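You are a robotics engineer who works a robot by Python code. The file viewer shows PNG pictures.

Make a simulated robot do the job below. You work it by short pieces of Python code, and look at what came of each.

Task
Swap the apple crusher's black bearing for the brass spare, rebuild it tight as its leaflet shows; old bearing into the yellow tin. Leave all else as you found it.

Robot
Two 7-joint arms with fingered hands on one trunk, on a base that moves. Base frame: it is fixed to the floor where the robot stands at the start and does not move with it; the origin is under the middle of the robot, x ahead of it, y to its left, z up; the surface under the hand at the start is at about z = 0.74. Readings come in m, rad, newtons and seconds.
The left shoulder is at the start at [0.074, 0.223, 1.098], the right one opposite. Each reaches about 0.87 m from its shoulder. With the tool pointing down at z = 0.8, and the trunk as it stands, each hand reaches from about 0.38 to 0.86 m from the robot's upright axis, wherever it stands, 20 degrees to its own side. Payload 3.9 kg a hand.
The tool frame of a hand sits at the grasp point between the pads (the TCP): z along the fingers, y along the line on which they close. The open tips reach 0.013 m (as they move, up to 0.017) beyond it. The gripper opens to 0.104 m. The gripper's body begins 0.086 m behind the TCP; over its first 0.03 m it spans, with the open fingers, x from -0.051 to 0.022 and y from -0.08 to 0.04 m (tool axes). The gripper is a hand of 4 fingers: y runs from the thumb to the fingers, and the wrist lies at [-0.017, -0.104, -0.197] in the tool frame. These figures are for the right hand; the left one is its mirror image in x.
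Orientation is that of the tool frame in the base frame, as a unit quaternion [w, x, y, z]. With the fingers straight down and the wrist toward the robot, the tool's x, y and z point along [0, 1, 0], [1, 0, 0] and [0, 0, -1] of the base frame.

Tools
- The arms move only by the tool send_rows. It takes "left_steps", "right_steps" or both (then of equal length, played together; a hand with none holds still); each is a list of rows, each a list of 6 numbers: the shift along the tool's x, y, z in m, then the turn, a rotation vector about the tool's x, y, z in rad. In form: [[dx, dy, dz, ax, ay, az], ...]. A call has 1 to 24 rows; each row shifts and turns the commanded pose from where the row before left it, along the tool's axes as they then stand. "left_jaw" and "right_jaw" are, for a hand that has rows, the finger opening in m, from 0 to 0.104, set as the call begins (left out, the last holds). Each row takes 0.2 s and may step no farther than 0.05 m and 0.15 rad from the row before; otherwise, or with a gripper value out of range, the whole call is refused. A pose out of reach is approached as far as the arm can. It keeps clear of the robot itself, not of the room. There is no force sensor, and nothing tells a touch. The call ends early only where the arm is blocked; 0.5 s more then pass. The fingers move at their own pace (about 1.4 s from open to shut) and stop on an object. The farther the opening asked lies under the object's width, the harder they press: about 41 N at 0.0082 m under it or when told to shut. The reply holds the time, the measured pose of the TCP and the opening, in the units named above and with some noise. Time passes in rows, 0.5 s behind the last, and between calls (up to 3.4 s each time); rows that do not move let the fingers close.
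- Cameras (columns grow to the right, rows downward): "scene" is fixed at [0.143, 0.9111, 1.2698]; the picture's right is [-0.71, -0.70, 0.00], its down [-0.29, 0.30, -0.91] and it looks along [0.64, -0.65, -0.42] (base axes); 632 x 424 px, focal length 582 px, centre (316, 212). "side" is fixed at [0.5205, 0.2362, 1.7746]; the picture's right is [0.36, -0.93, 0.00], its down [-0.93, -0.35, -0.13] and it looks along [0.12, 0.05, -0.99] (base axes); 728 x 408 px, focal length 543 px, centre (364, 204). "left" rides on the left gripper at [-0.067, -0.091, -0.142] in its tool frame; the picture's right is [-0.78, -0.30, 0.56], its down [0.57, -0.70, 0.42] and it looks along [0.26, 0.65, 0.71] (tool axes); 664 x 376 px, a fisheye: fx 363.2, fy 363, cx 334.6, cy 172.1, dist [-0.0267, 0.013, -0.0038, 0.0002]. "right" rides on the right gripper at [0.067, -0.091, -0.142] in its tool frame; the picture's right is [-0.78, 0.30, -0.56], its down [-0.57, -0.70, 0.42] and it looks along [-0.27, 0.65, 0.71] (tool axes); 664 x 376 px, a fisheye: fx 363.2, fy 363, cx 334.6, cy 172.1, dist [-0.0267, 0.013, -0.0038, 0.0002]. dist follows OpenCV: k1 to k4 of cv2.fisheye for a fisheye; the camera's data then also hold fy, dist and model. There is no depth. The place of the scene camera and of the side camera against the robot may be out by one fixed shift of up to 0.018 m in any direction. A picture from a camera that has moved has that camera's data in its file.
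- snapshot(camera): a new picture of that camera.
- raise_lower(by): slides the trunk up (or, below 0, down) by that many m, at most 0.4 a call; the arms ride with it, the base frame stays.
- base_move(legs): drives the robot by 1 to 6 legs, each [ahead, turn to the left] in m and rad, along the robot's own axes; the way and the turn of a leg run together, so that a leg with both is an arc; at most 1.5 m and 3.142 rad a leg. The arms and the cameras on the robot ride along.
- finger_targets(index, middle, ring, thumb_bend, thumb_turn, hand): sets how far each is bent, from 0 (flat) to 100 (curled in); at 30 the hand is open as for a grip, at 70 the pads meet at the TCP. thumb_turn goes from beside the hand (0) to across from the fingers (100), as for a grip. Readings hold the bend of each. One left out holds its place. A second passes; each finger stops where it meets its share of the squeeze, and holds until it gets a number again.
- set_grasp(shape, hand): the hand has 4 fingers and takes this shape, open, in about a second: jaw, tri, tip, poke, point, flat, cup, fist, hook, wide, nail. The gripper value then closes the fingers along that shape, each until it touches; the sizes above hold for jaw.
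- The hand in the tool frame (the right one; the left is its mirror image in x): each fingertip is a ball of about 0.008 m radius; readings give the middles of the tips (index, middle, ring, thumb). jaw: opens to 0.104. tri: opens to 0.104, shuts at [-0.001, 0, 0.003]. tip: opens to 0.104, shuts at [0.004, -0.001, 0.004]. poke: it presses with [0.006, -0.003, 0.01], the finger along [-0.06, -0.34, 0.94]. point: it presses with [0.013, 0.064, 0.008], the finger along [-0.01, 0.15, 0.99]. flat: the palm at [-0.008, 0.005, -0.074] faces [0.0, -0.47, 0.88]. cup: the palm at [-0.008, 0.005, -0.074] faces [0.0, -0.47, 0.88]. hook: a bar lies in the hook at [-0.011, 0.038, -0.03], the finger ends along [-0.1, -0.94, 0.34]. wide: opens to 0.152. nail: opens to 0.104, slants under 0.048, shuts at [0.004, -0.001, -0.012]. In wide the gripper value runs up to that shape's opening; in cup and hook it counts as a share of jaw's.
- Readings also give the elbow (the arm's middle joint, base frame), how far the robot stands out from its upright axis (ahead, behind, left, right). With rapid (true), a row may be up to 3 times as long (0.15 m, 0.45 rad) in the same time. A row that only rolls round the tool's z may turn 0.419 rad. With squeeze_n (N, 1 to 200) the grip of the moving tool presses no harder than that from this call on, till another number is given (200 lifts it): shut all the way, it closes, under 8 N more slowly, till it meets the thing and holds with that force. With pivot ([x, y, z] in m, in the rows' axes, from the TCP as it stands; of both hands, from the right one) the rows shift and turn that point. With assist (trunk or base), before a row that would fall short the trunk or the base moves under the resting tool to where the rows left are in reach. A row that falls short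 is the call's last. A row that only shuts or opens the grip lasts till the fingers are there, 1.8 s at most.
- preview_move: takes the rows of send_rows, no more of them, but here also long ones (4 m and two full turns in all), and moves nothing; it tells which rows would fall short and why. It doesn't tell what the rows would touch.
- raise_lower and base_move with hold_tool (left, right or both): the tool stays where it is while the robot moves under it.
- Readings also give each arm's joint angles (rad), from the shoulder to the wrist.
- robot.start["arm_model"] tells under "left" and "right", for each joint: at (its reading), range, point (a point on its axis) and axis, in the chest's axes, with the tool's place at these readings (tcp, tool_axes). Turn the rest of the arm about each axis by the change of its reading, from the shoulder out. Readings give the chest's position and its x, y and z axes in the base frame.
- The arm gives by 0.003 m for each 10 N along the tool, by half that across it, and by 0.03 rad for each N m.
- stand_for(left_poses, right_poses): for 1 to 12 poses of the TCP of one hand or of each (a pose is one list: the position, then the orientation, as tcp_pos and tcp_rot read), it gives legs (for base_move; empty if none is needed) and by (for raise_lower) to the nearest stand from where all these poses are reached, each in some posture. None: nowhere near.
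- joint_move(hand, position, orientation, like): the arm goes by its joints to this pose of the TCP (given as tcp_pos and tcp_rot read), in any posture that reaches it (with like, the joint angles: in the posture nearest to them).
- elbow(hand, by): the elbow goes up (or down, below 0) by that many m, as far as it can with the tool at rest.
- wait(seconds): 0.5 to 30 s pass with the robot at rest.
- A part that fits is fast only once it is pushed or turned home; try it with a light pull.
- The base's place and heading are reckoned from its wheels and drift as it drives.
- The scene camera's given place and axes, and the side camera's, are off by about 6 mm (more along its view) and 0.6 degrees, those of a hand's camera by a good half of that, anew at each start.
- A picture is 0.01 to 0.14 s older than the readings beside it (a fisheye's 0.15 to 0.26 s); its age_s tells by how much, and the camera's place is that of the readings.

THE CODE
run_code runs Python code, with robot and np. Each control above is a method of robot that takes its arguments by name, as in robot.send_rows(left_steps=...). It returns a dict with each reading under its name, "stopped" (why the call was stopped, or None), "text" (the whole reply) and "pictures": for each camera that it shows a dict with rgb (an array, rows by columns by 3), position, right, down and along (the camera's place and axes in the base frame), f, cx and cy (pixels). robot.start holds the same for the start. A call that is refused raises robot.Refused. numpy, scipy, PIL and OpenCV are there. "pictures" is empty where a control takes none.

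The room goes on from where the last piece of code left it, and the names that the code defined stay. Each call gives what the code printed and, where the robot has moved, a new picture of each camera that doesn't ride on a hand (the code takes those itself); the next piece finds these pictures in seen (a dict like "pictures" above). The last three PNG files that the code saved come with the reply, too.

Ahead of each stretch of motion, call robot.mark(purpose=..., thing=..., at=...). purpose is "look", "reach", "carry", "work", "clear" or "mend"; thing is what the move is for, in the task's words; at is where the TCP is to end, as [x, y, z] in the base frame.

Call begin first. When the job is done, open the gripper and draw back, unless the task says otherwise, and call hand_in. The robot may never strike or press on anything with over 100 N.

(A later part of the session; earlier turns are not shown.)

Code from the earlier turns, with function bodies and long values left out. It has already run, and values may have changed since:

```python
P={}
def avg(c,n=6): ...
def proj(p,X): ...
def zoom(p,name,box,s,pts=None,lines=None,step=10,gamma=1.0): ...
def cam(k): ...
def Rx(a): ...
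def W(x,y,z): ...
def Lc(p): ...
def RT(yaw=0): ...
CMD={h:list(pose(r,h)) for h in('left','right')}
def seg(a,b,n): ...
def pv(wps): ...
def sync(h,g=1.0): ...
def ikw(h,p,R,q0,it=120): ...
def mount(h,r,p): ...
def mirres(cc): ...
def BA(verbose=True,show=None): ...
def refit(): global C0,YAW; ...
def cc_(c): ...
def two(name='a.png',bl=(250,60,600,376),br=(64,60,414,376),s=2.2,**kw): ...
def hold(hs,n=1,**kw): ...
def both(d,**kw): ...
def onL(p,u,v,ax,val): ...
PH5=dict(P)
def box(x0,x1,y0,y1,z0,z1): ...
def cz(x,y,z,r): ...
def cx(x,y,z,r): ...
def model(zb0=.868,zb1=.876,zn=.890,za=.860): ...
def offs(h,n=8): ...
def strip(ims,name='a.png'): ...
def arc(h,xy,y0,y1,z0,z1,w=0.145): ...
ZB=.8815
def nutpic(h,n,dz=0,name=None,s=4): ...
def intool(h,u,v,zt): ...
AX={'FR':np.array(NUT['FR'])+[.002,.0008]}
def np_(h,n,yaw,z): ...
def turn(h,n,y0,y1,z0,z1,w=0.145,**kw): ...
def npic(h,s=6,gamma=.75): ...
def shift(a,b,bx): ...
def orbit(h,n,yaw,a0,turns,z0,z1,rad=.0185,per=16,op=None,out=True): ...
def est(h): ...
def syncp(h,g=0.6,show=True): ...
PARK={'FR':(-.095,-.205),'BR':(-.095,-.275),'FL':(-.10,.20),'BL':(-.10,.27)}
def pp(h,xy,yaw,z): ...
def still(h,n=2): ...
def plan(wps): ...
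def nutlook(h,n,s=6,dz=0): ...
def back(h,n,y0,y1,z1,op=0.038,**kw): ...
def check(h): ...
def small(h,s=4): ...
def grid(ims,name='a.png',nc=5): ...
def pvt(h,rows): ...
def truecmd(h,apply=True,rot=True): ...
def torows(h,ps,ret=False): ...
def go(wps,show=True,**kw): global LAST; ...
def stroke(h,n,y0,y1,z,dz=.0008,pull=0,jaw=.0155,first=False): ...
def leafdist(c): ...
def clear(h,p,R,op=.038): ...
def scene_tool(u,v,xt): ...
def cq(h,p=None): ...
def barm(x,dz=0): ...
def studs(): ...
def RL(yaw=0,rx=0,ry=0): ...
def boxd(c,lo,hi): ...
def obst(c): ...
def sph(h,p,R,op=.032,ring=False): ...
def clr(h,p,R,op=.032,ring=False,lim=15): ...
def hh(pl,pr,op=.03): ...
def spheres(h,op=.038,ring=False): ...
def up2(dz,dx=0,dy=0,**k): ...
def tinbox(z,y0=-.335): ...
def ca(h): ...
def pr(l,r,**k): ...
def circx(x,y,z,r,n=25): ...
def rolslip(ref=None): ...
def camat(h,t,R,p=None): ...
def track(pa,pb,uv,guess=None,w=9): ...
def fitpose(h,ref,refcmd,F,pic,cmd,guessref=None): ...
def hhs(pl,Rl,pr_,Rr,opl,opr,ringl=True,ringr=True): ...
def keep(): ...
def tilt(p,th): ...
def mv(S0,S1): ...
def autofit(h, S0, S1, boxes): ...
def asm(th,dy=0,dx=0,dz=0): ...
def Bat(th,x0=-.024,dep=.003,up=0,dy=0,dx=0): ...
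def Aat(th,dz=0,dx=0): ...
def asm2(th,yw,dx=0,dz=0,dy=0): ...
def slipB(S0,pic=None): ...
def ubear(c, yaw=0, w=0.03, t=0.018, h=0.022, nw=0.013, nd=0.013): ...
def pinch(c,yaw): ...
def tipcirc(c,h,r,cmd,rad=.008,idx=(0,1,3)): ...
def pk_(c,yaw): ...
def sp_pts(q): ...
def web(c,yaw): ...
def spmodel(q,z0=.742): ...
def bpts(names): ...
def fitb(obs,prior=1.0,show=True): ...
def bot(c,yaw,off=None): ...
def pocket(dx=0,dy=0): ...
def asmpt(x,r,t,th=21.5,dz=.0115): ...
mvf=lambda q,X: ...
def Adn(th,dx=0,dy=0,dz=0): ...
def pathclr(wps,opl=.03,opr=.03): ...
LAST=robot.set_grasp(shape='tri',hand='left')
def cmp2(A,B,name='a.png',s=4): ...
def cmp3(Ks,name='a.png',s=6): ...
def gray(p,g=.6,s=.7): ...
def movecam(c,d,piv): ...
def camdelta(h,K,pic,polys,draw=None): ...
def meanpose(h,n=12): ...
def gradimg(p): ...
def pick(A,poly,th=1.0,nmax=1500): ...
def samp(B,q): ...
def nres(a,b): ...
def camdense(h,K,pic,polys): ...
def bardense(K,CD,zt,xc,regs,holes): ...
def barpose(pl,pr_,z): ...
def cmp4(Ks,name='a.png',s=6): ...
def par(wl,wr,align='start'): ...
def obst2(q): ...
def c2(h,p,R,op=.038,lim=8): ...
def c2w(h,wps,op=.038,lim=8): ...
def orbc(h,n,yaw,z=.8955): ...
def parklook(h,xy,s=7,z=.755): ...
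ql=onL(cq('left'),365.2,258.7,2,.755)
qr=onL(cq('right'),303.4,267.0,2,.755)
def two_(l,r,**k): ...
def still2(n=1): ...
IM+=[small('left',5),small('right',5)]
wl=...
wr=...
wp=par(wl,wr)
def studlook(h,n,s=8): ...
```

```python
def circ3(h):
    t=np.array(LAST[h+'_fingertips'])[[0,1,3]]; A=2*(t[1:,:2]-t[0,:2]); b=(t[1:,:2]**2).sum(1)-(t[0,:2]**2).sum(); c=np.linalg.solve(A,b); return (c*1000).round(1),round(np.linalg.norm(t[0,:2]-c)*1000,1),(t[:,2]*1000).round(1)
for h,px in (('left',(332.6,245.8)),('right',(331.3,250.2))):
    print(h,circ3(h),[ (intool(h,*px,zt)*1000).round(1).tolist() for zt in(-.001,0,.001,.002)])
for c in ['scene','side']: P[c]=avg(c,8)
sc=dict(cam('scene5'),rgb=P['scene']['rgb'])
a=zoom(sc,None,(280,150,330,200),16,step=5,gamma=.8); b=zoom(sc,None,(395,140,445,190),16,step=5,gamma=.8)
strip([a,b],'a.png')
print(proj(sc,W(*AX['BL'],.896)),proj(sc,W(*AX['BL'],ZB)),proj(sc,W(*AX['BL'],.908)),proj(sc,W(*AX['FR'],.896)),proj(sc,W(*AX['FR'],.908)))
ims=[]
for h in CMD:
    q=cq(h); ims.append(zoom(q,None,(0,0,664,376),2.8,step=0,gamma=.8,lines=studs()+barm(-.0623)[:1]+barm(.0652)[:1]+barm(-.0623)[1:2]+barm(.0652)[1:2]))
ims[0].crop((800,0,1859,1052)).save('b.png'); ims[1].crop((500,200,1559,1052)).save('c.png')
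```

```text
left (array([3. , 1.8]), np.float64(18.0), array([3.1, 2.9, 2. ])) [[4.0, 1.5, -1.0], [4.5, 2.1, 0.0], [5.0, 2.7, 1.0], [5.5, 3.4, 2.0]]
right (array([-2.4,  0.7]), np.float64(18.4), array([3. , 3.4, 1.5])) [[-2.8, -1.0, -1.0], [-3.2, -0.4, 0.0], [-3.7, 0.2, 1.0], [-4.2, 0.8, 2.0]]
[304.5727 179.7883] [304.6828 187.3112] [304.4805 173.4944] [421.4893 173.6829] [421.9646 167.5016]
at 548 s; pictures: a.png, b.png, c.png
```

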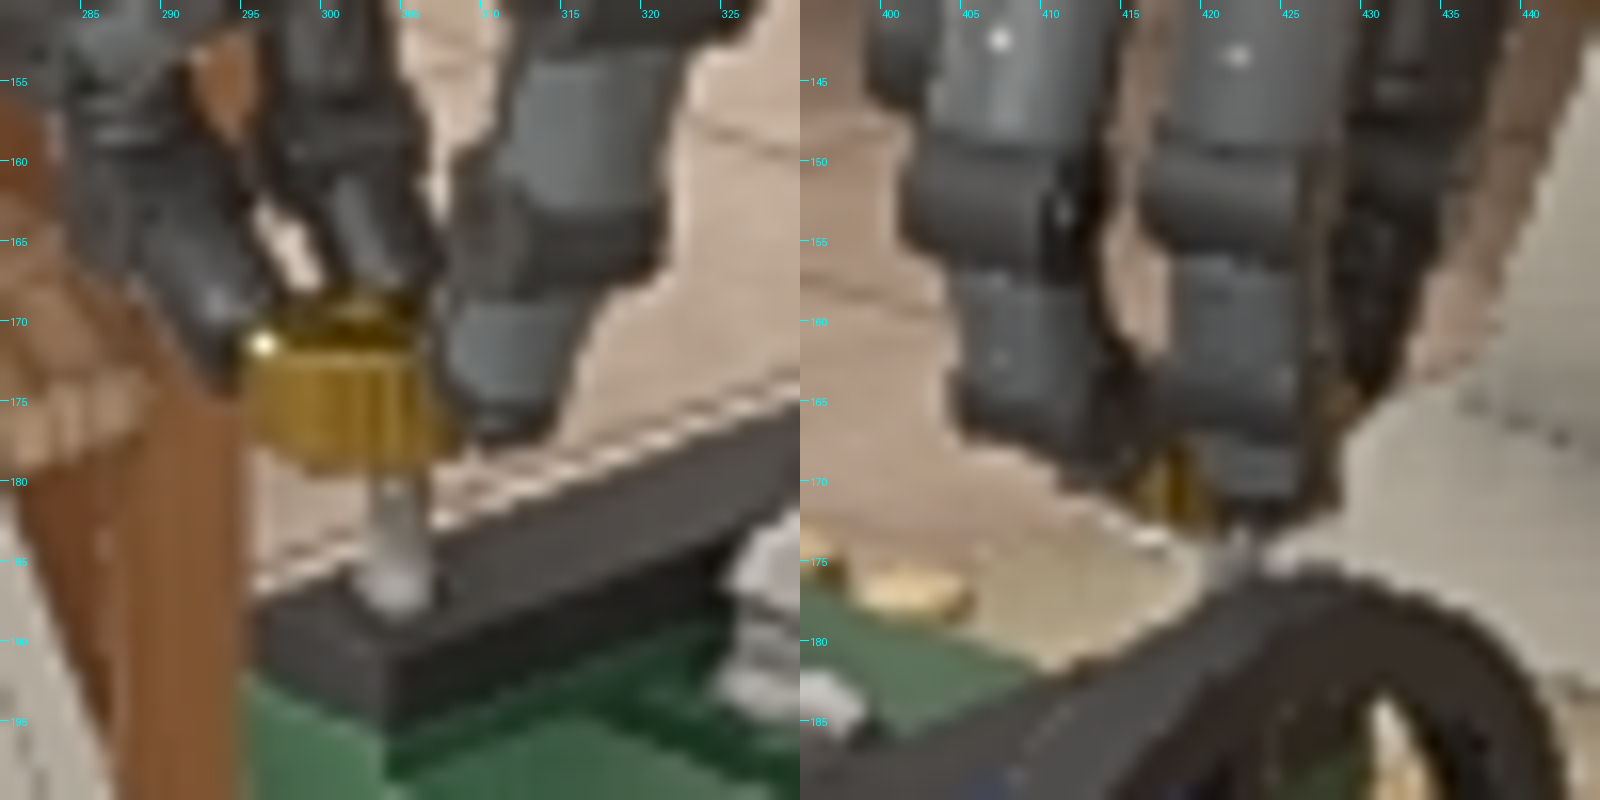

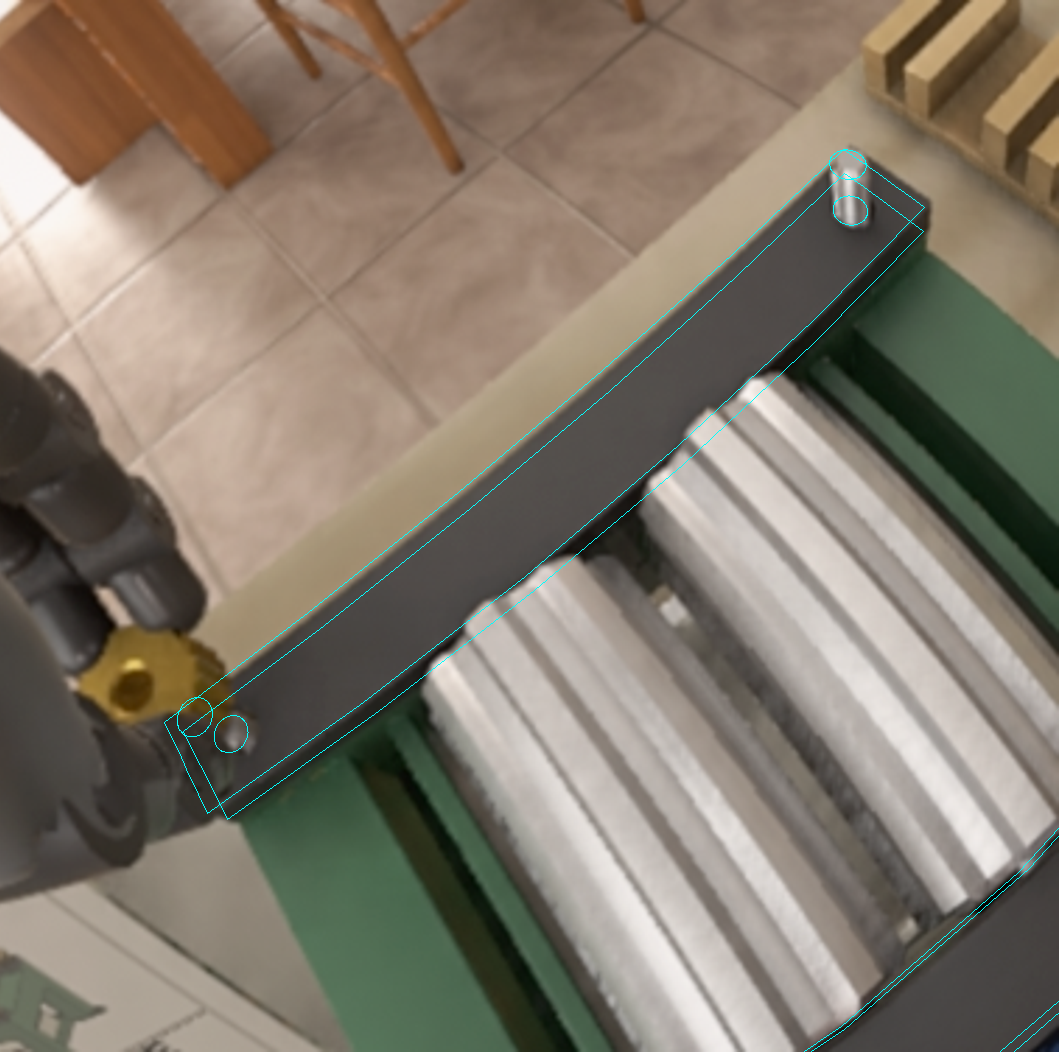

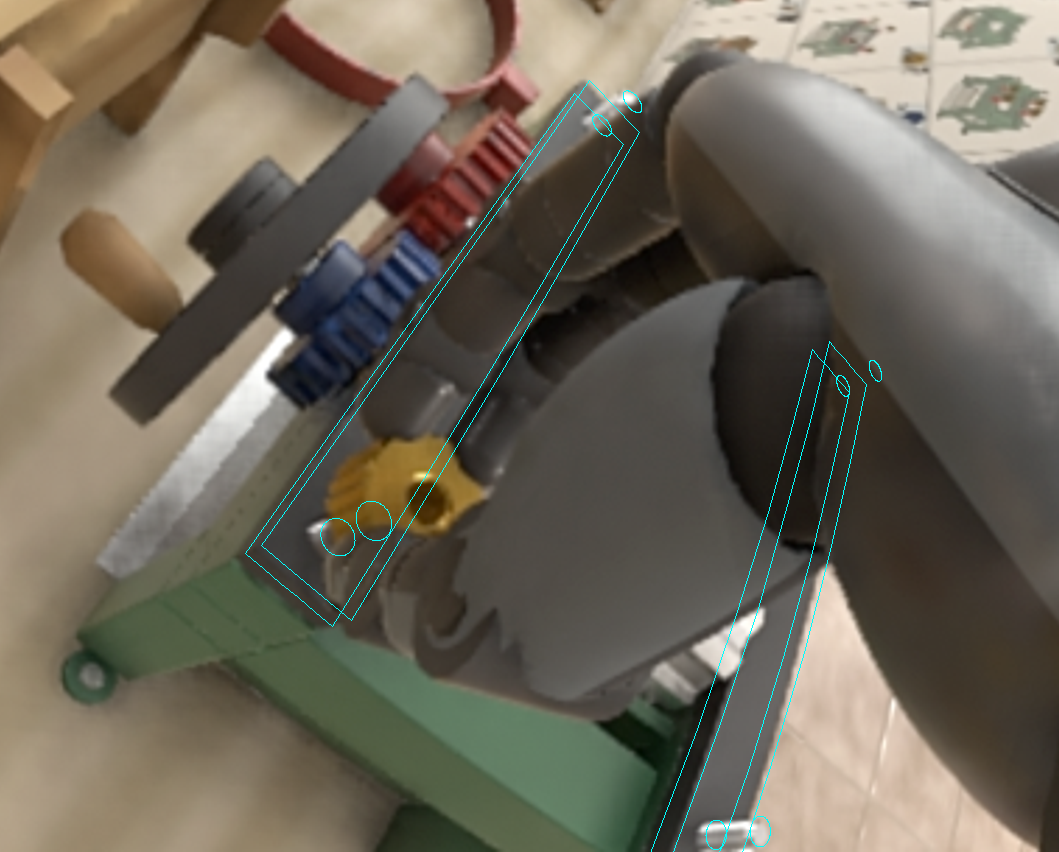

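```python
print(onL(cq('left'),370,262.3,2,ZB),onL(cq('right'),297.3,264,2,ZB))
OFF={'left':np.array([-.0023,-.0019]),'right':np.array([-.0003,0.0])}
def nq(h,n,yaw,z,k=1): return pp(h,AX[n]+OFF[h]*k,yaw,z)
IM=[small('left',5),small('right',5)]
go([two_(nq('left','BL',-5,.912),nq('right','FR',100,.912),n=1),two_(nq('left','BL',-5,.905),nq('right','FR',100,.905),n=3),still2()])
IM+=[small('left',5),small('right',5)]; strip(IM,'b.png')
P['scene']=avg('scene',8)
a=zoom(P['scene'],None,(280,150,330,200),14,step=5,gamma=.8); b=zoom(P['scene'],None,(395,140,445,190),14,step=5,gamma=.8)
strip([a,b],'a.png')
```

```text
[0.0644 0.0848 0.8815] [-0.063  -0.0875  0.8815]
t=549.7 left L=[0.0624 0.0814 0.905 ] yaw=-4.9 err(mm,L)=[0.2 0.6 0. ] rot(deg)=[0.  0.  0.1] op=0.0194 bend=[65.0, 62.0, 100.0, 63.0, 100.0] q=[ 1.14  0.85 -1.58  1.65  0.59 -0.88  1.44]
t=549.7 right L=[-0.0643 -0.0854  0.911 ] yaw=100.0 err(mm,L)=[1.2 1.8 6. ] rot(deg)=[ 0.  -0.2 -0. ] op=0.0191 bend=[65.0, 63.0, 100.0, 63.0, 100.0] q=[ 1.03  0.94 -1.25  1.71  1.85 -0.94 -1.01]
at 550 s; pictures: scene, side, b.png, a.png
```

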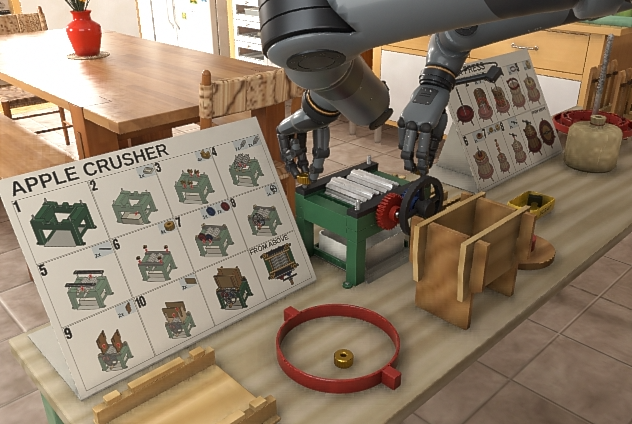

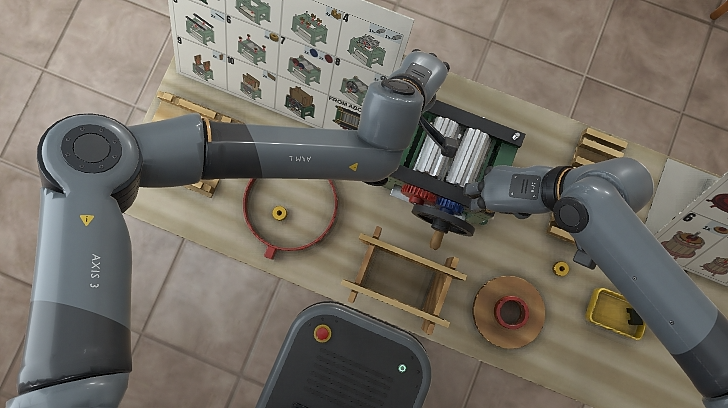

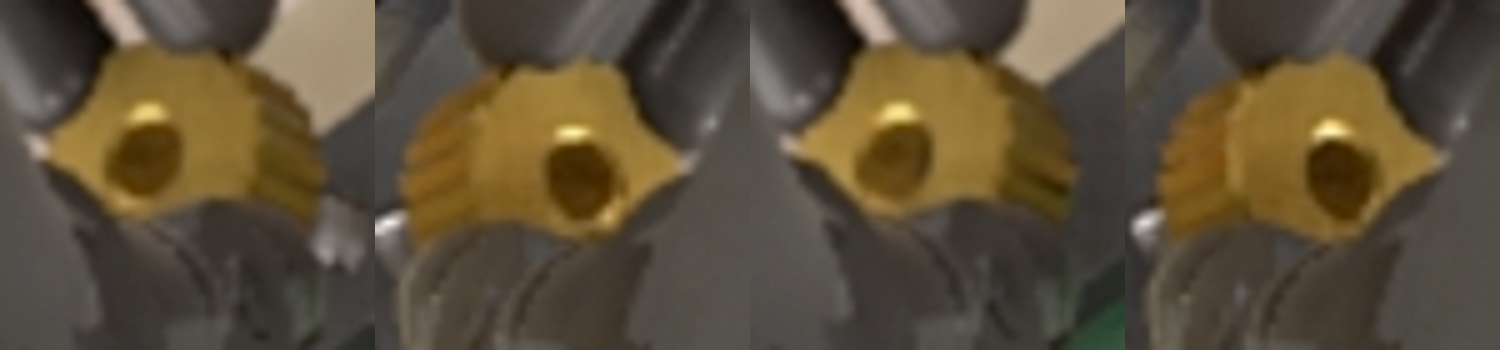

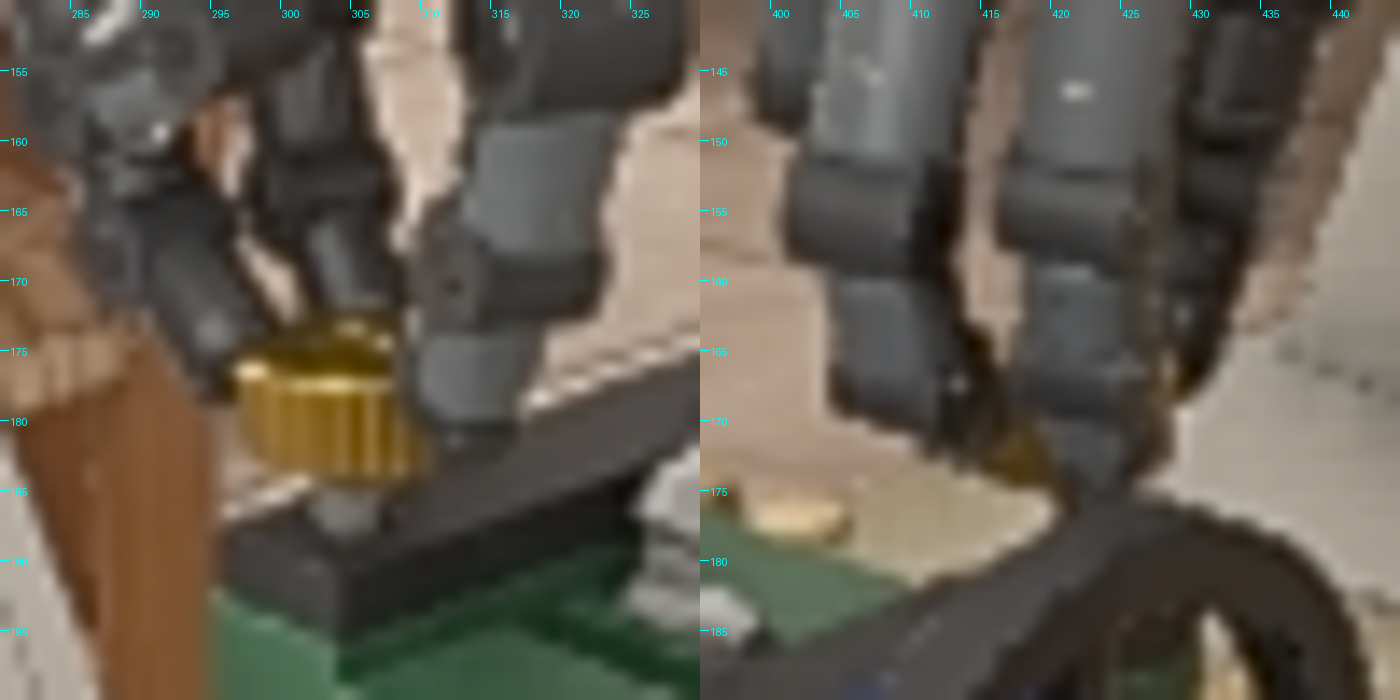

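```python
P['right']=avg('right',10); t,R=CMD['right']
q=camat('right',t+[0,0,.0055],R,P['right'])
a=zoom(q,None,(250,215,360,310),8,step=10,gamma=.6,lines=[cz(*AX['FR'],ZB,.0045)]+barm(-.0623)[:2]); 
b=zoom(q,None,(250,215,360,310),8,step=10,gamma=.6); strip([a,b],'a.png')
zoom(q,None,(190,190,480,376),6,step=10,gamma=.7,lines=studs()+barm(-.0623)[:2]+barm(.0652)[:2]).save('b.png')
print(circ3('right'))
```

```text
(array([-2.3,  0.7]), np.float64(18.3), array([3. , 3.5, 1.5]))
at 550 s; pictures: a.png, b.png
```

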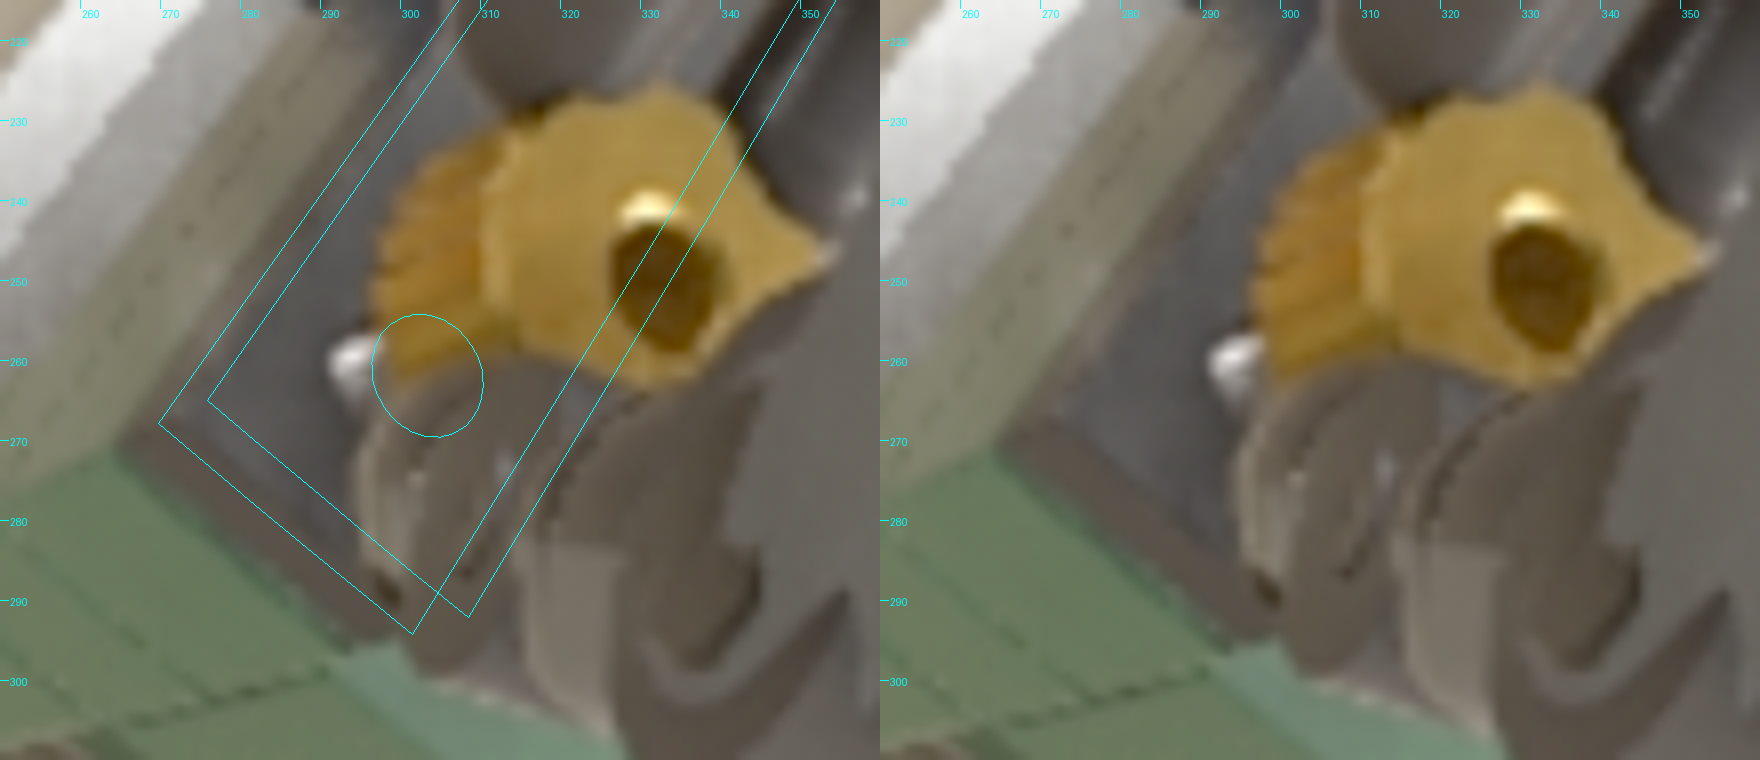

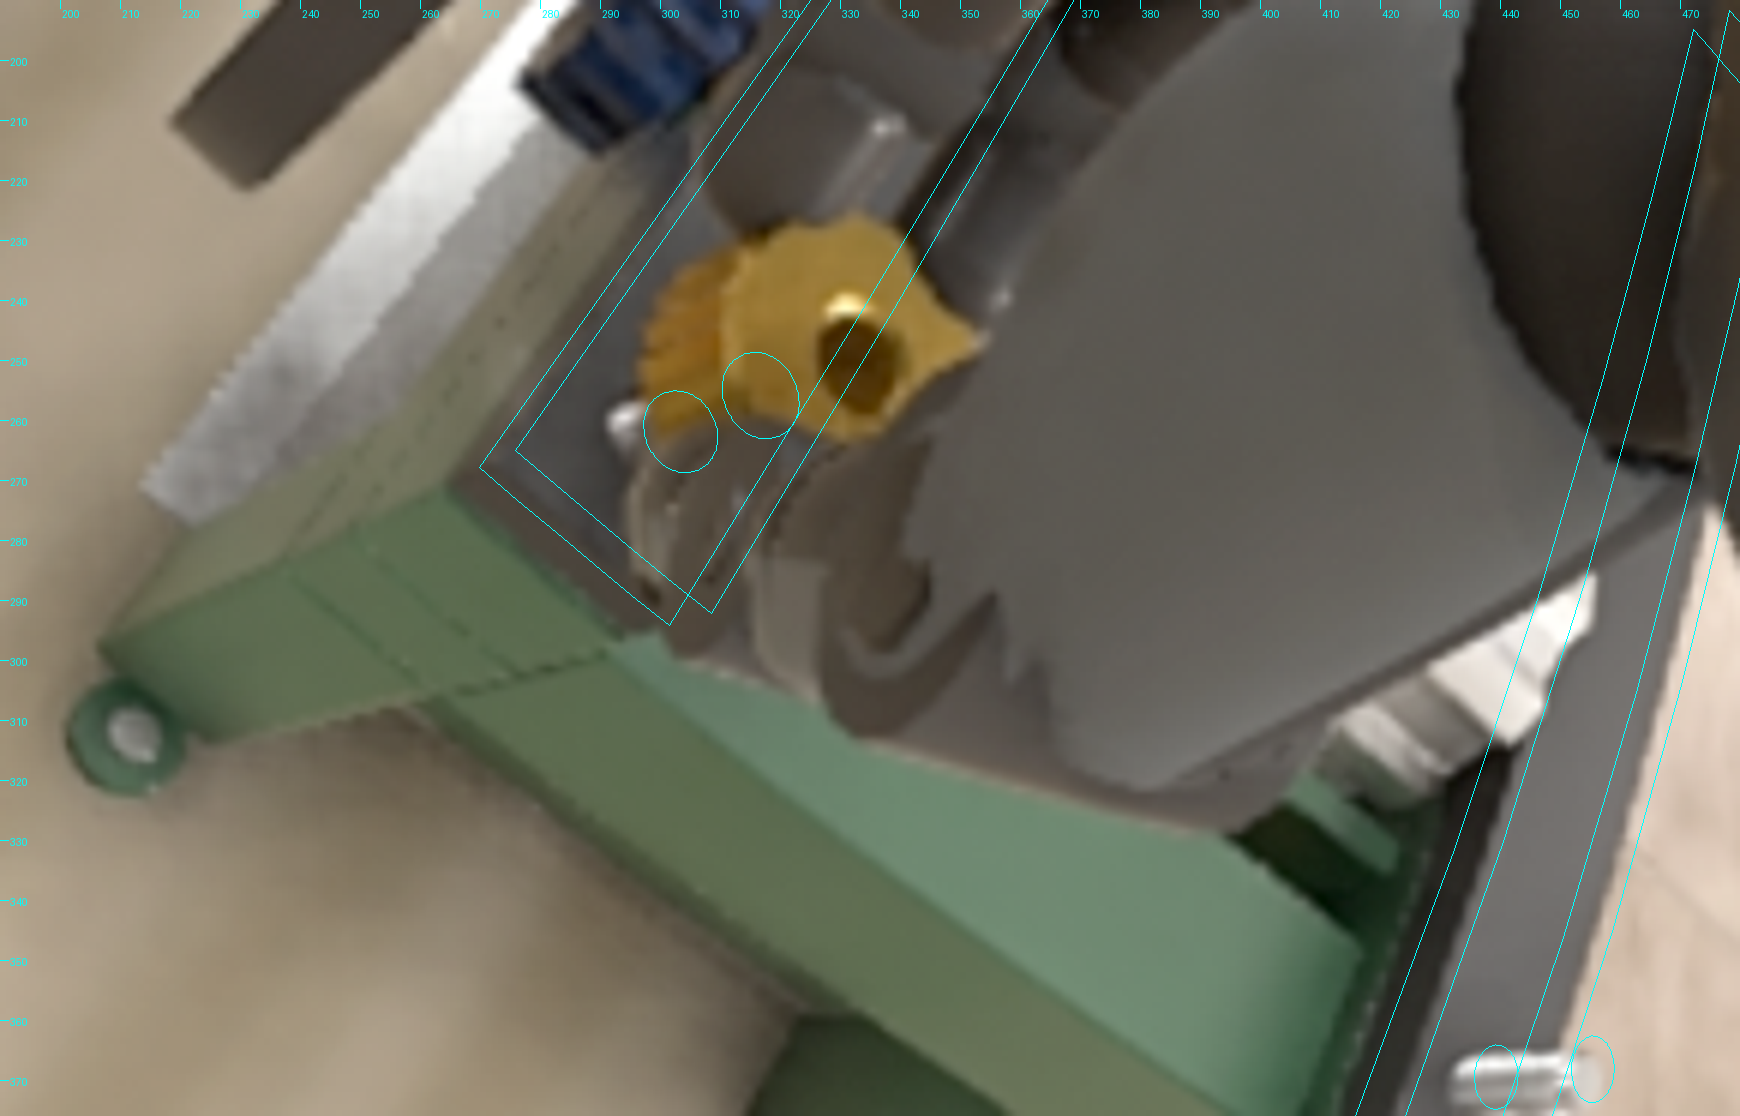

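```python
print(onL(q,299.2,262.6,2,ZB))
robot.mark(purpose='mend',thing='front right nut',at=np_('right','FR',100,.899)[0].tolist())
OFF['right']=np.array([-.0016,-.0019])
go([dict(right=nq('right','FR',100,.9125,.3),n=1),dict(right=nq('right','FR',100,.9125),n=1),dict(right=nq('right','FR',100,.9055),n=3),still('right',1)])
IM=[small('left',8),small('right',8)]; strip(IM,'b.png')
```

```text
[-0.0642 -0.0884  0.8815]
t=551.2 right L=[-0.0656 -0.0882  0.9066] yaw=100.0 err(mm,L)=[1.2 1.  1.1] rot(deg)=[-0.   0.1 -0. ] op=0.0181 bend=[65.0, 63.0, 100.0, 63.0, 100.0] q=[ 1.02  0.94 -1.25  1.72  1.85 -0.94 -1.01]
at 551 s; pictures: scene, side, b.png
```

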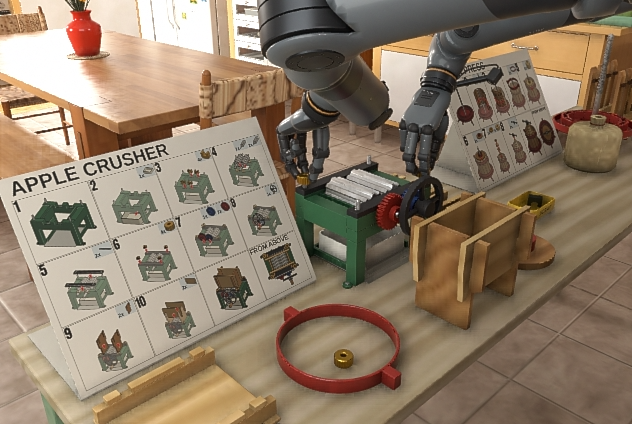

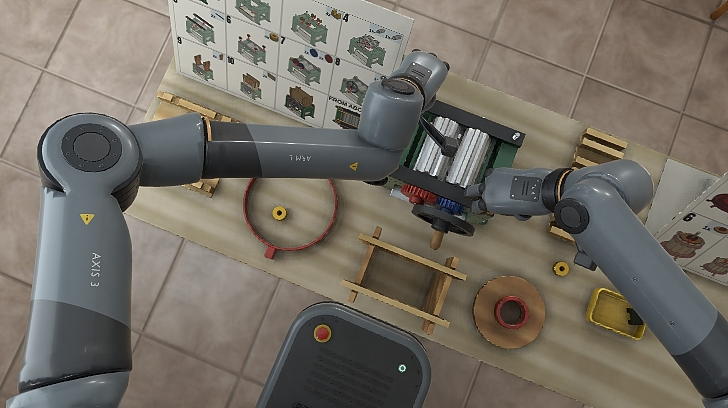

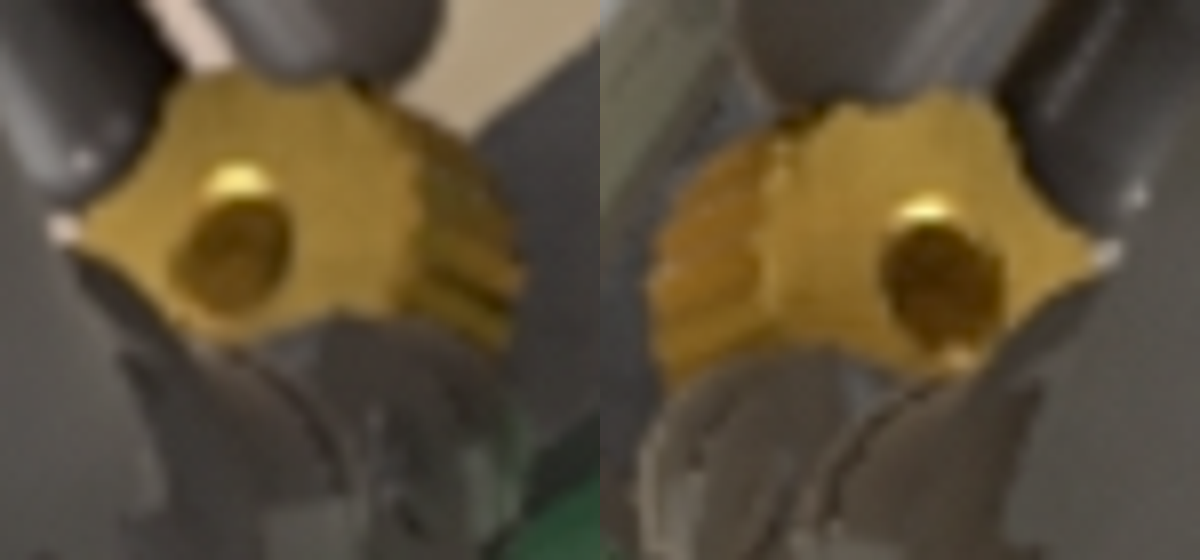

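```python
robot.mark(purpose='work',thing='brass knurled nuts (start the threads)',at=np_('right','FR',0,.898)[0].tolist())
go([two_(nq('left','BL',-5,.8988),nq('right','FR',100,.8988),n=2),still2()])
IM=[small('left',5),small('right',5)]
def gp(h,xy,g,yaw,z): R=RT(yaw); return (W(*xy,z)-R@np.array([g[0],g[1],0]),R)
def arc(h,xy0,xy1,g,y0,y1,z0,z1,k=None):
    k=k or int(np.ceil(abs(np.radians(y1-y0))/.145-1e-6)); xy0=np.array(xy0); xy1=np.array(xy1)
    return [dict({h:gp(h,xy0+(xy1-xy0)*i/k,g,y0+(y1-y0)*i/k,z0+(z1-z0)*i/k)},w=.149) for i in range(1,k+1)]
def nutxy(h,g): p,R=CMD[h]; return Lc(p+R@np.array([g[0],g[1],0]))[:2]
gl,gr=(.0046,.0023),(-.0034,-.0001)
print(nutxy('left',gl),nutxy('right',gr))
strip(IM,'b.png')
P['scene']=avg('scene',8)
strip([zoom(K['scene'],None,(285,165,325,205),14,step=5,gamma=.8) for K in (PH5,P)],'a.png')
```

```text
t=552.0 left L=[0.0635 0.0815 0.8988] yaw=-4.9 err(mm,L)=[1.3 0.6 0. ] rot(deg)=[-0.  -0.2  0.1] op=0.0194 bend=[65.0, 62.0, 100.0, 63.0, 100.0] q=[ 1.13  0.84 -1.58  1.64  0.58 -0.88  1.44]
t=552.0 right L=[-0.0665 -0.0893  0.9004] yaw=100.0 err(mm,L)=[ 0.3 -0.2  1.6] rot(deg)=[ 0.1  0.  -0. ] op=0.0181 bend=[65.0, 63.0, 100.0, 63.0, 100.0] q=[ 1.01  0.93 -1.25  1.71  1.85 -0.93 -1.02]
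[0.0649 0.0852] [-0.0634 -0.0887]
at 552 s; pictures: scene, side, b.png, a.png
```

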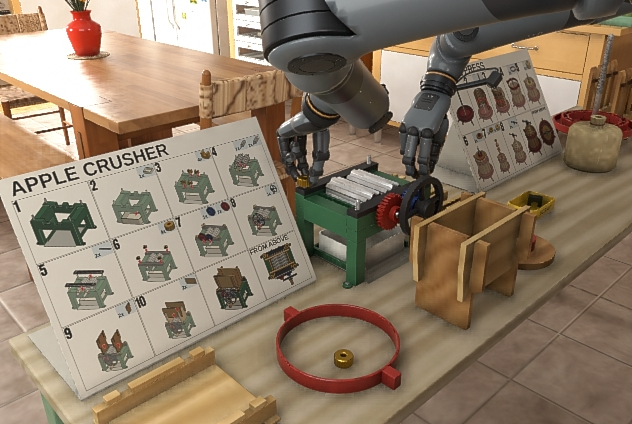

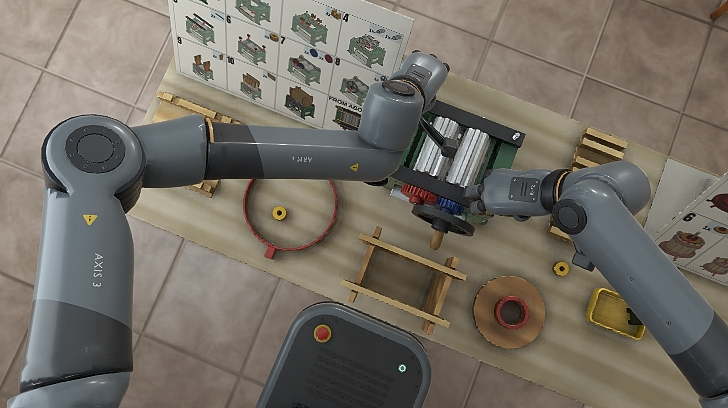

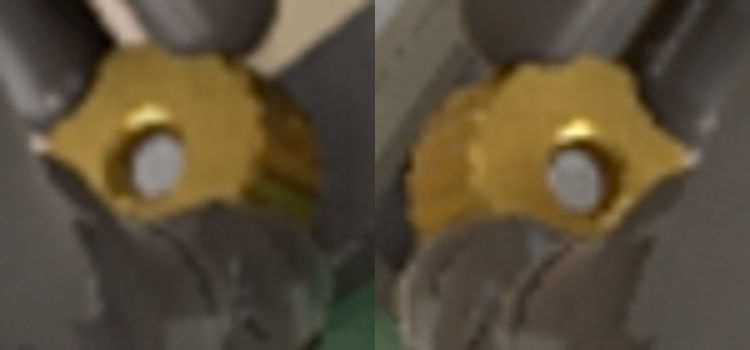

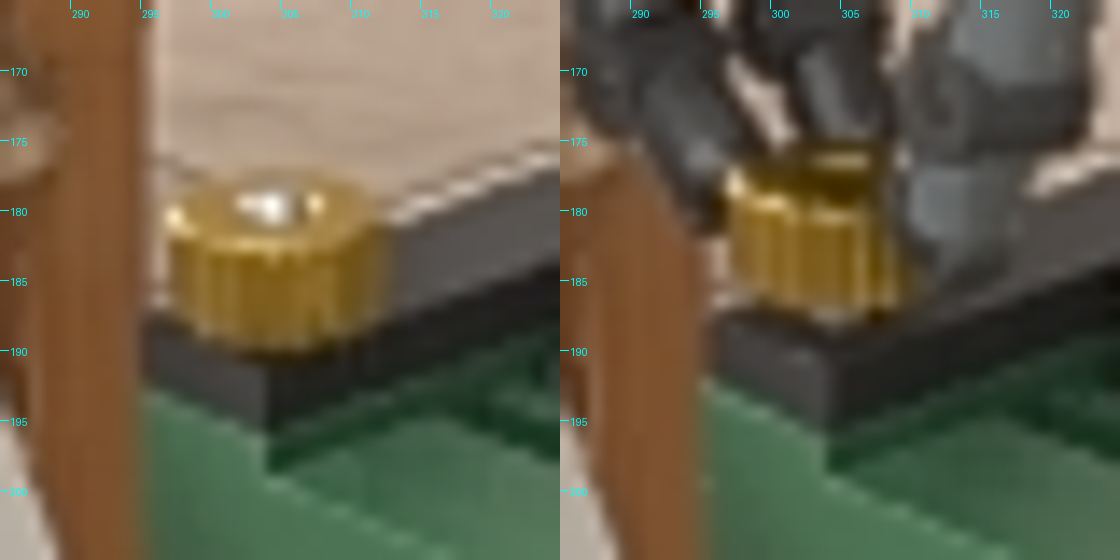

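```python
wl=arc('left',nutxy('left',gl),(.0652,.0855),gl,-5,-50,.8984,.8978); wr=arc('right',nutxy('right',gr),(-.0626,-.0868),gr,100,-5,.8986,.8978)
wp=par(wl+[still('left',1)],wr+[still('right',1)]); print(min(pathclr(wp,.02,.02)))
go(wp); check('left'); check('right')
IM=[small('left',6),small('right',6)]; strip(IM,'b.png')
```

```text
71
t=555.3 left L=[0.0591 0.084  0.8989] yaw=-50.1 err(mm,L)=[-1.1 -0.3  1.1] rot(deg)=[-0.5 -0.  -0.1] op=0.0196 bend=[65.0, 62.0, 100.0, 63.0, 100.0] q=[ 1.45  0.87 -1.91  1.56  1.53 -0.27  0.18]
t=555.3 right L=[-0.0629 -0.0837  0.8997] yaw=-5.0 err(mm,L)=[-0.7 -0.3  1.9] rot(deg)=[-0. -0. -0.] op=0.0185 bend=[65.0, 64.0, 100.0, 63.0, 100.0] q=[ 0.6   0.75 -1.16  2.    0.19 -1.38  1.44]
  t=555.3 err=[-1.1 -0.3  1.1] op=0.0196 tips=[[-7.7, 16.1], [11.4, 19.1], [-0.6, -15.1]]
  t=555.3 err=[-0.7 -0.3  1.9] op=0.0185 tips=[[7.6, 15.5], [-11.1, 16.9], [0.4, -17.4]]
at 555 s; pictures: scene, side, b.png
```

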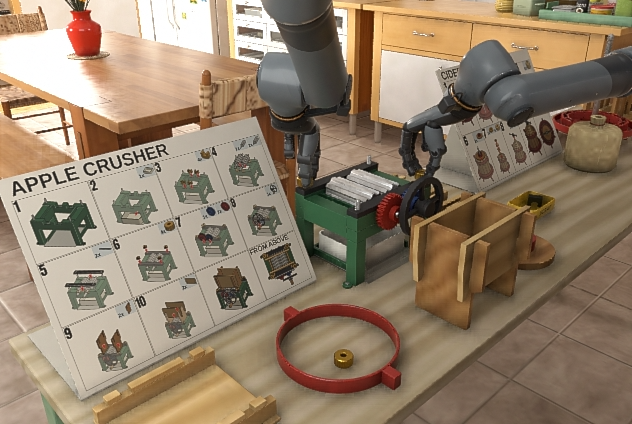

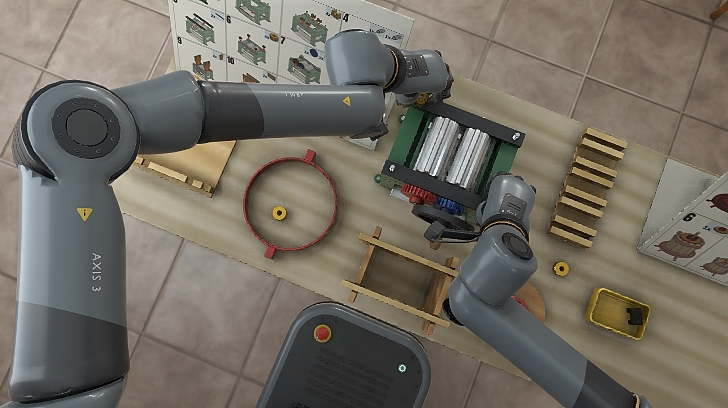

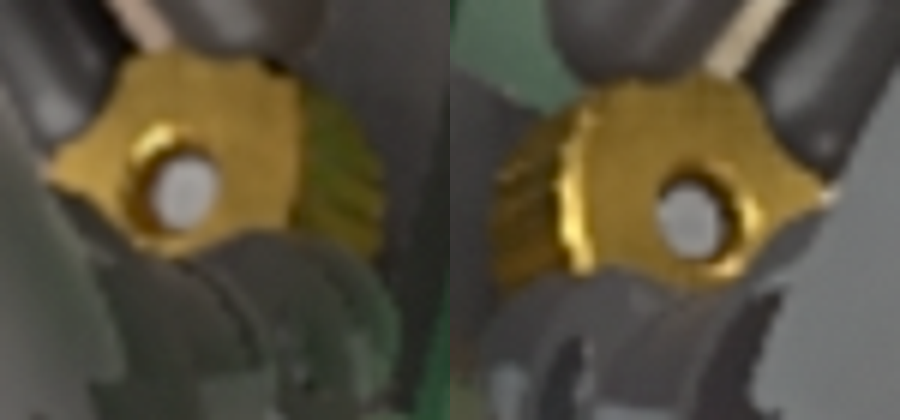

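```python
AX['FR']=np.array([-.0627,-.0868]); AX['BL']=np.array([.065,.0854])
robot.mark(purpose='work',thing='brass knurled nuts (spin down)',at=np_('right','FR',-5,.8965)[0].tolist())
def spin(h,n,yaw,k,z0,z1,rad=.0148,end=True):
    return orbit(h,n,yaw,yaw+180,-k,z0,z1,rad=rad,per=14)+([dict({h:np_(h,n,yaw,z1)},n=1),still(h,1)] if end else [])
wp=par([still('left',2)]+spin('left','BL',-50,3,.898,.897),[still('right',2)]+spin('right','FR',-5,3,.898,.897)); print(min(pathclr(wp,.038,.038)))
go(wp,left_jaw=.038,right_jaw=.038)
IM=[small('left',6),small('right',6)]; strip(IM,'b.png')
P['scene']=avg('scene',8)
strip([zoom(K['scene'],None,(285,165,325,205),10,step=5,gamma=.8) for K in (PH5,P)]+[zoom(K['scene'],None,(402,155,442,195),10,step=5,gamma=.8) for K in (PH5,P)],'a.png')
```

```text
76
t=567.4 left L=[0.0628 0.0847 0.8987] yaw=-50.0 err(mm,L)=[0.5 0.9 1.7] rot(deg)=[-0.2  0.2  0. ] op=0.0368 bend=[55.0, 56.0, 95.0, 56.0, 100.0] q=[ 1.49  0.84 -1.98  1.53  1.61 -0.22  0.15]
t=567.4 right L=[-0.0626 -0.0842  0.8973] yaw=-5.2 err(mm,L)=[ 0.4 -0.5  0.3] rot(deg)=[-0.1 -0.1 -0.2] op=0.0383 bend=[56.0, 56.0, 95.0, 56.0, 100.0] q=[ 0.6   0.75 -1.17  1.99  0.18 -1.37  1.44]
at 567 s; pictures: scene, side, b.png, a.png
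```

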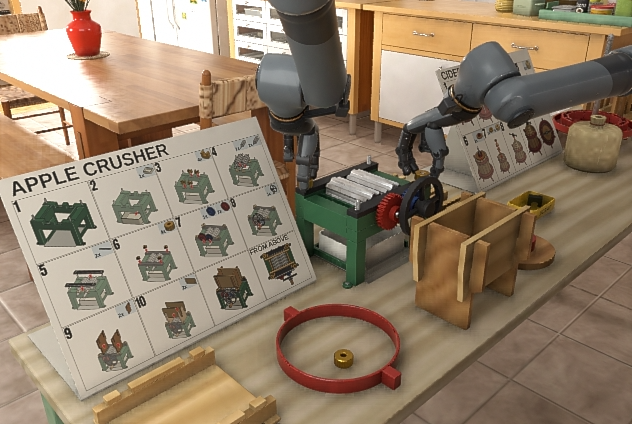

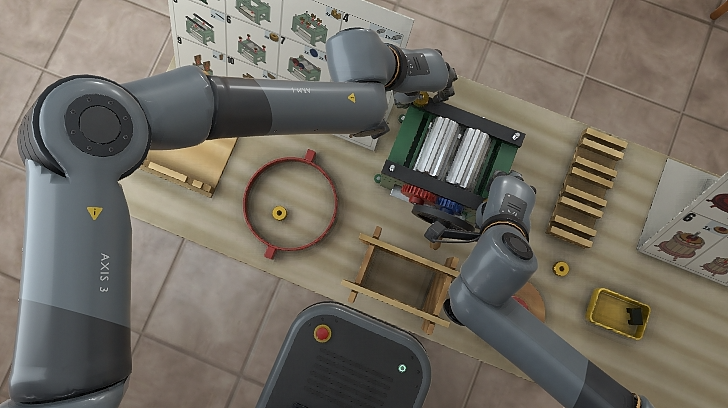

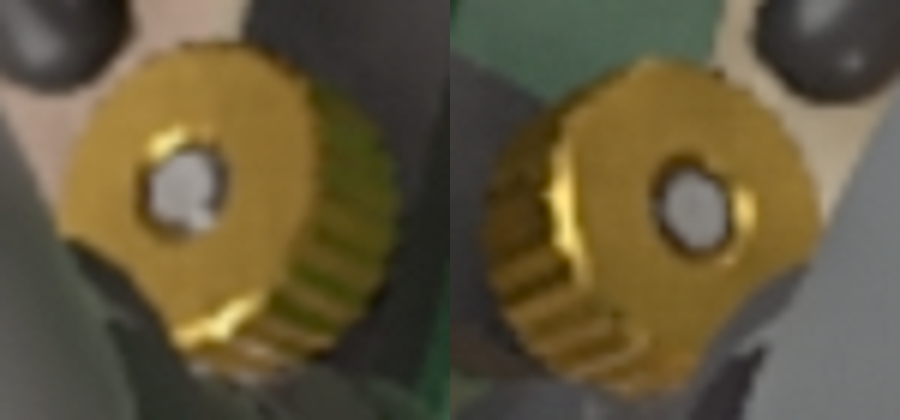

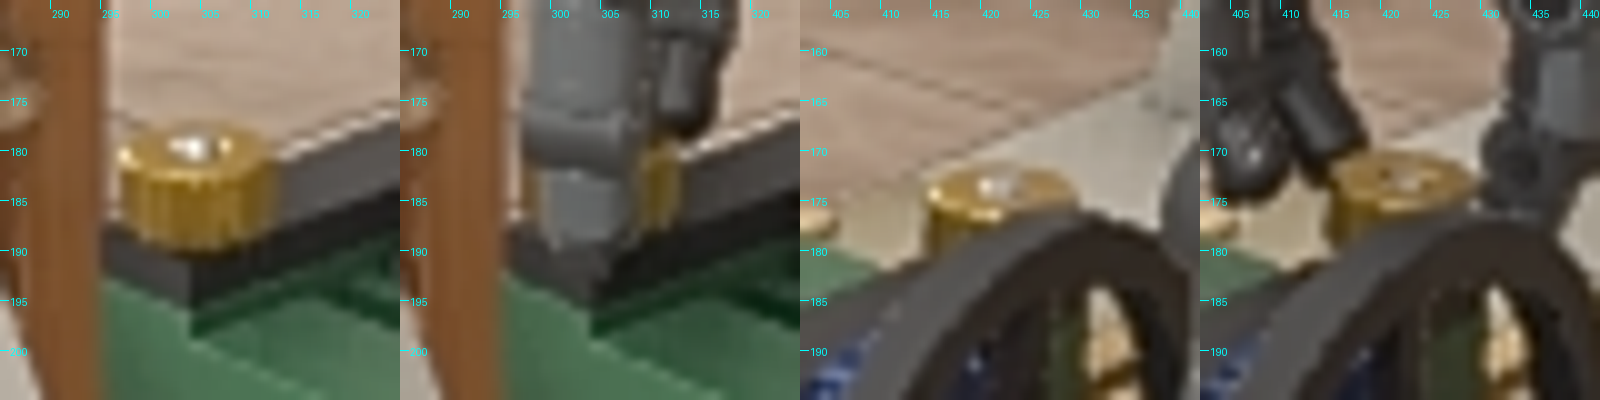

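```python
wp=par(spin('left','BL',-50,3,.8965,.8957),spin('right','FR',-5,3,.8965,.8957))
go(wp)
IM=[small('left',6),small('right',6)]; strip(IM,'b.png')
P['scene']=avg('scene',8)
strip([zoom(K['scene'],None,(285,165,325,205),10,step=5,gamma=.8) for K in (PH5,P)]+[zoom(K['scene'],None,(402,155,442,195),10,step=5,gamma=.8) for K in (PH5,P)],'a.png')
NA={h:P[h] for h in CMD}
```

```text
t=577.7 left L=[0.0635 0.0836 0.8949] yaw=-50.0 err(mm,L)=[ 1.2 -0.3 -0.8] rot(deg)=[-0.3  0.2  0. ] op=0.0376 bend=[55.0, 56.0, 95.0, 55.0, 100.0] q=[ 1.54  0.79 -2.07  1.51  1.68 -0.16  0.14]
t=577.7 right L=[-0.0619 -0.0844  0.8972] yaw=-5.2 err(mm,L)=[ 1.1 -0.6  1.5] rot(deg)=[-0.2  0.  -0.2] op=0.037 bend=[56.0, 56.0, 95.0, 57.0, 100.0] q=[ 0.59  0.75 -1.17  1.98  0.18 -1.36  1.44]
at 578 s; pictures: scene, side, b.png, a.png
```

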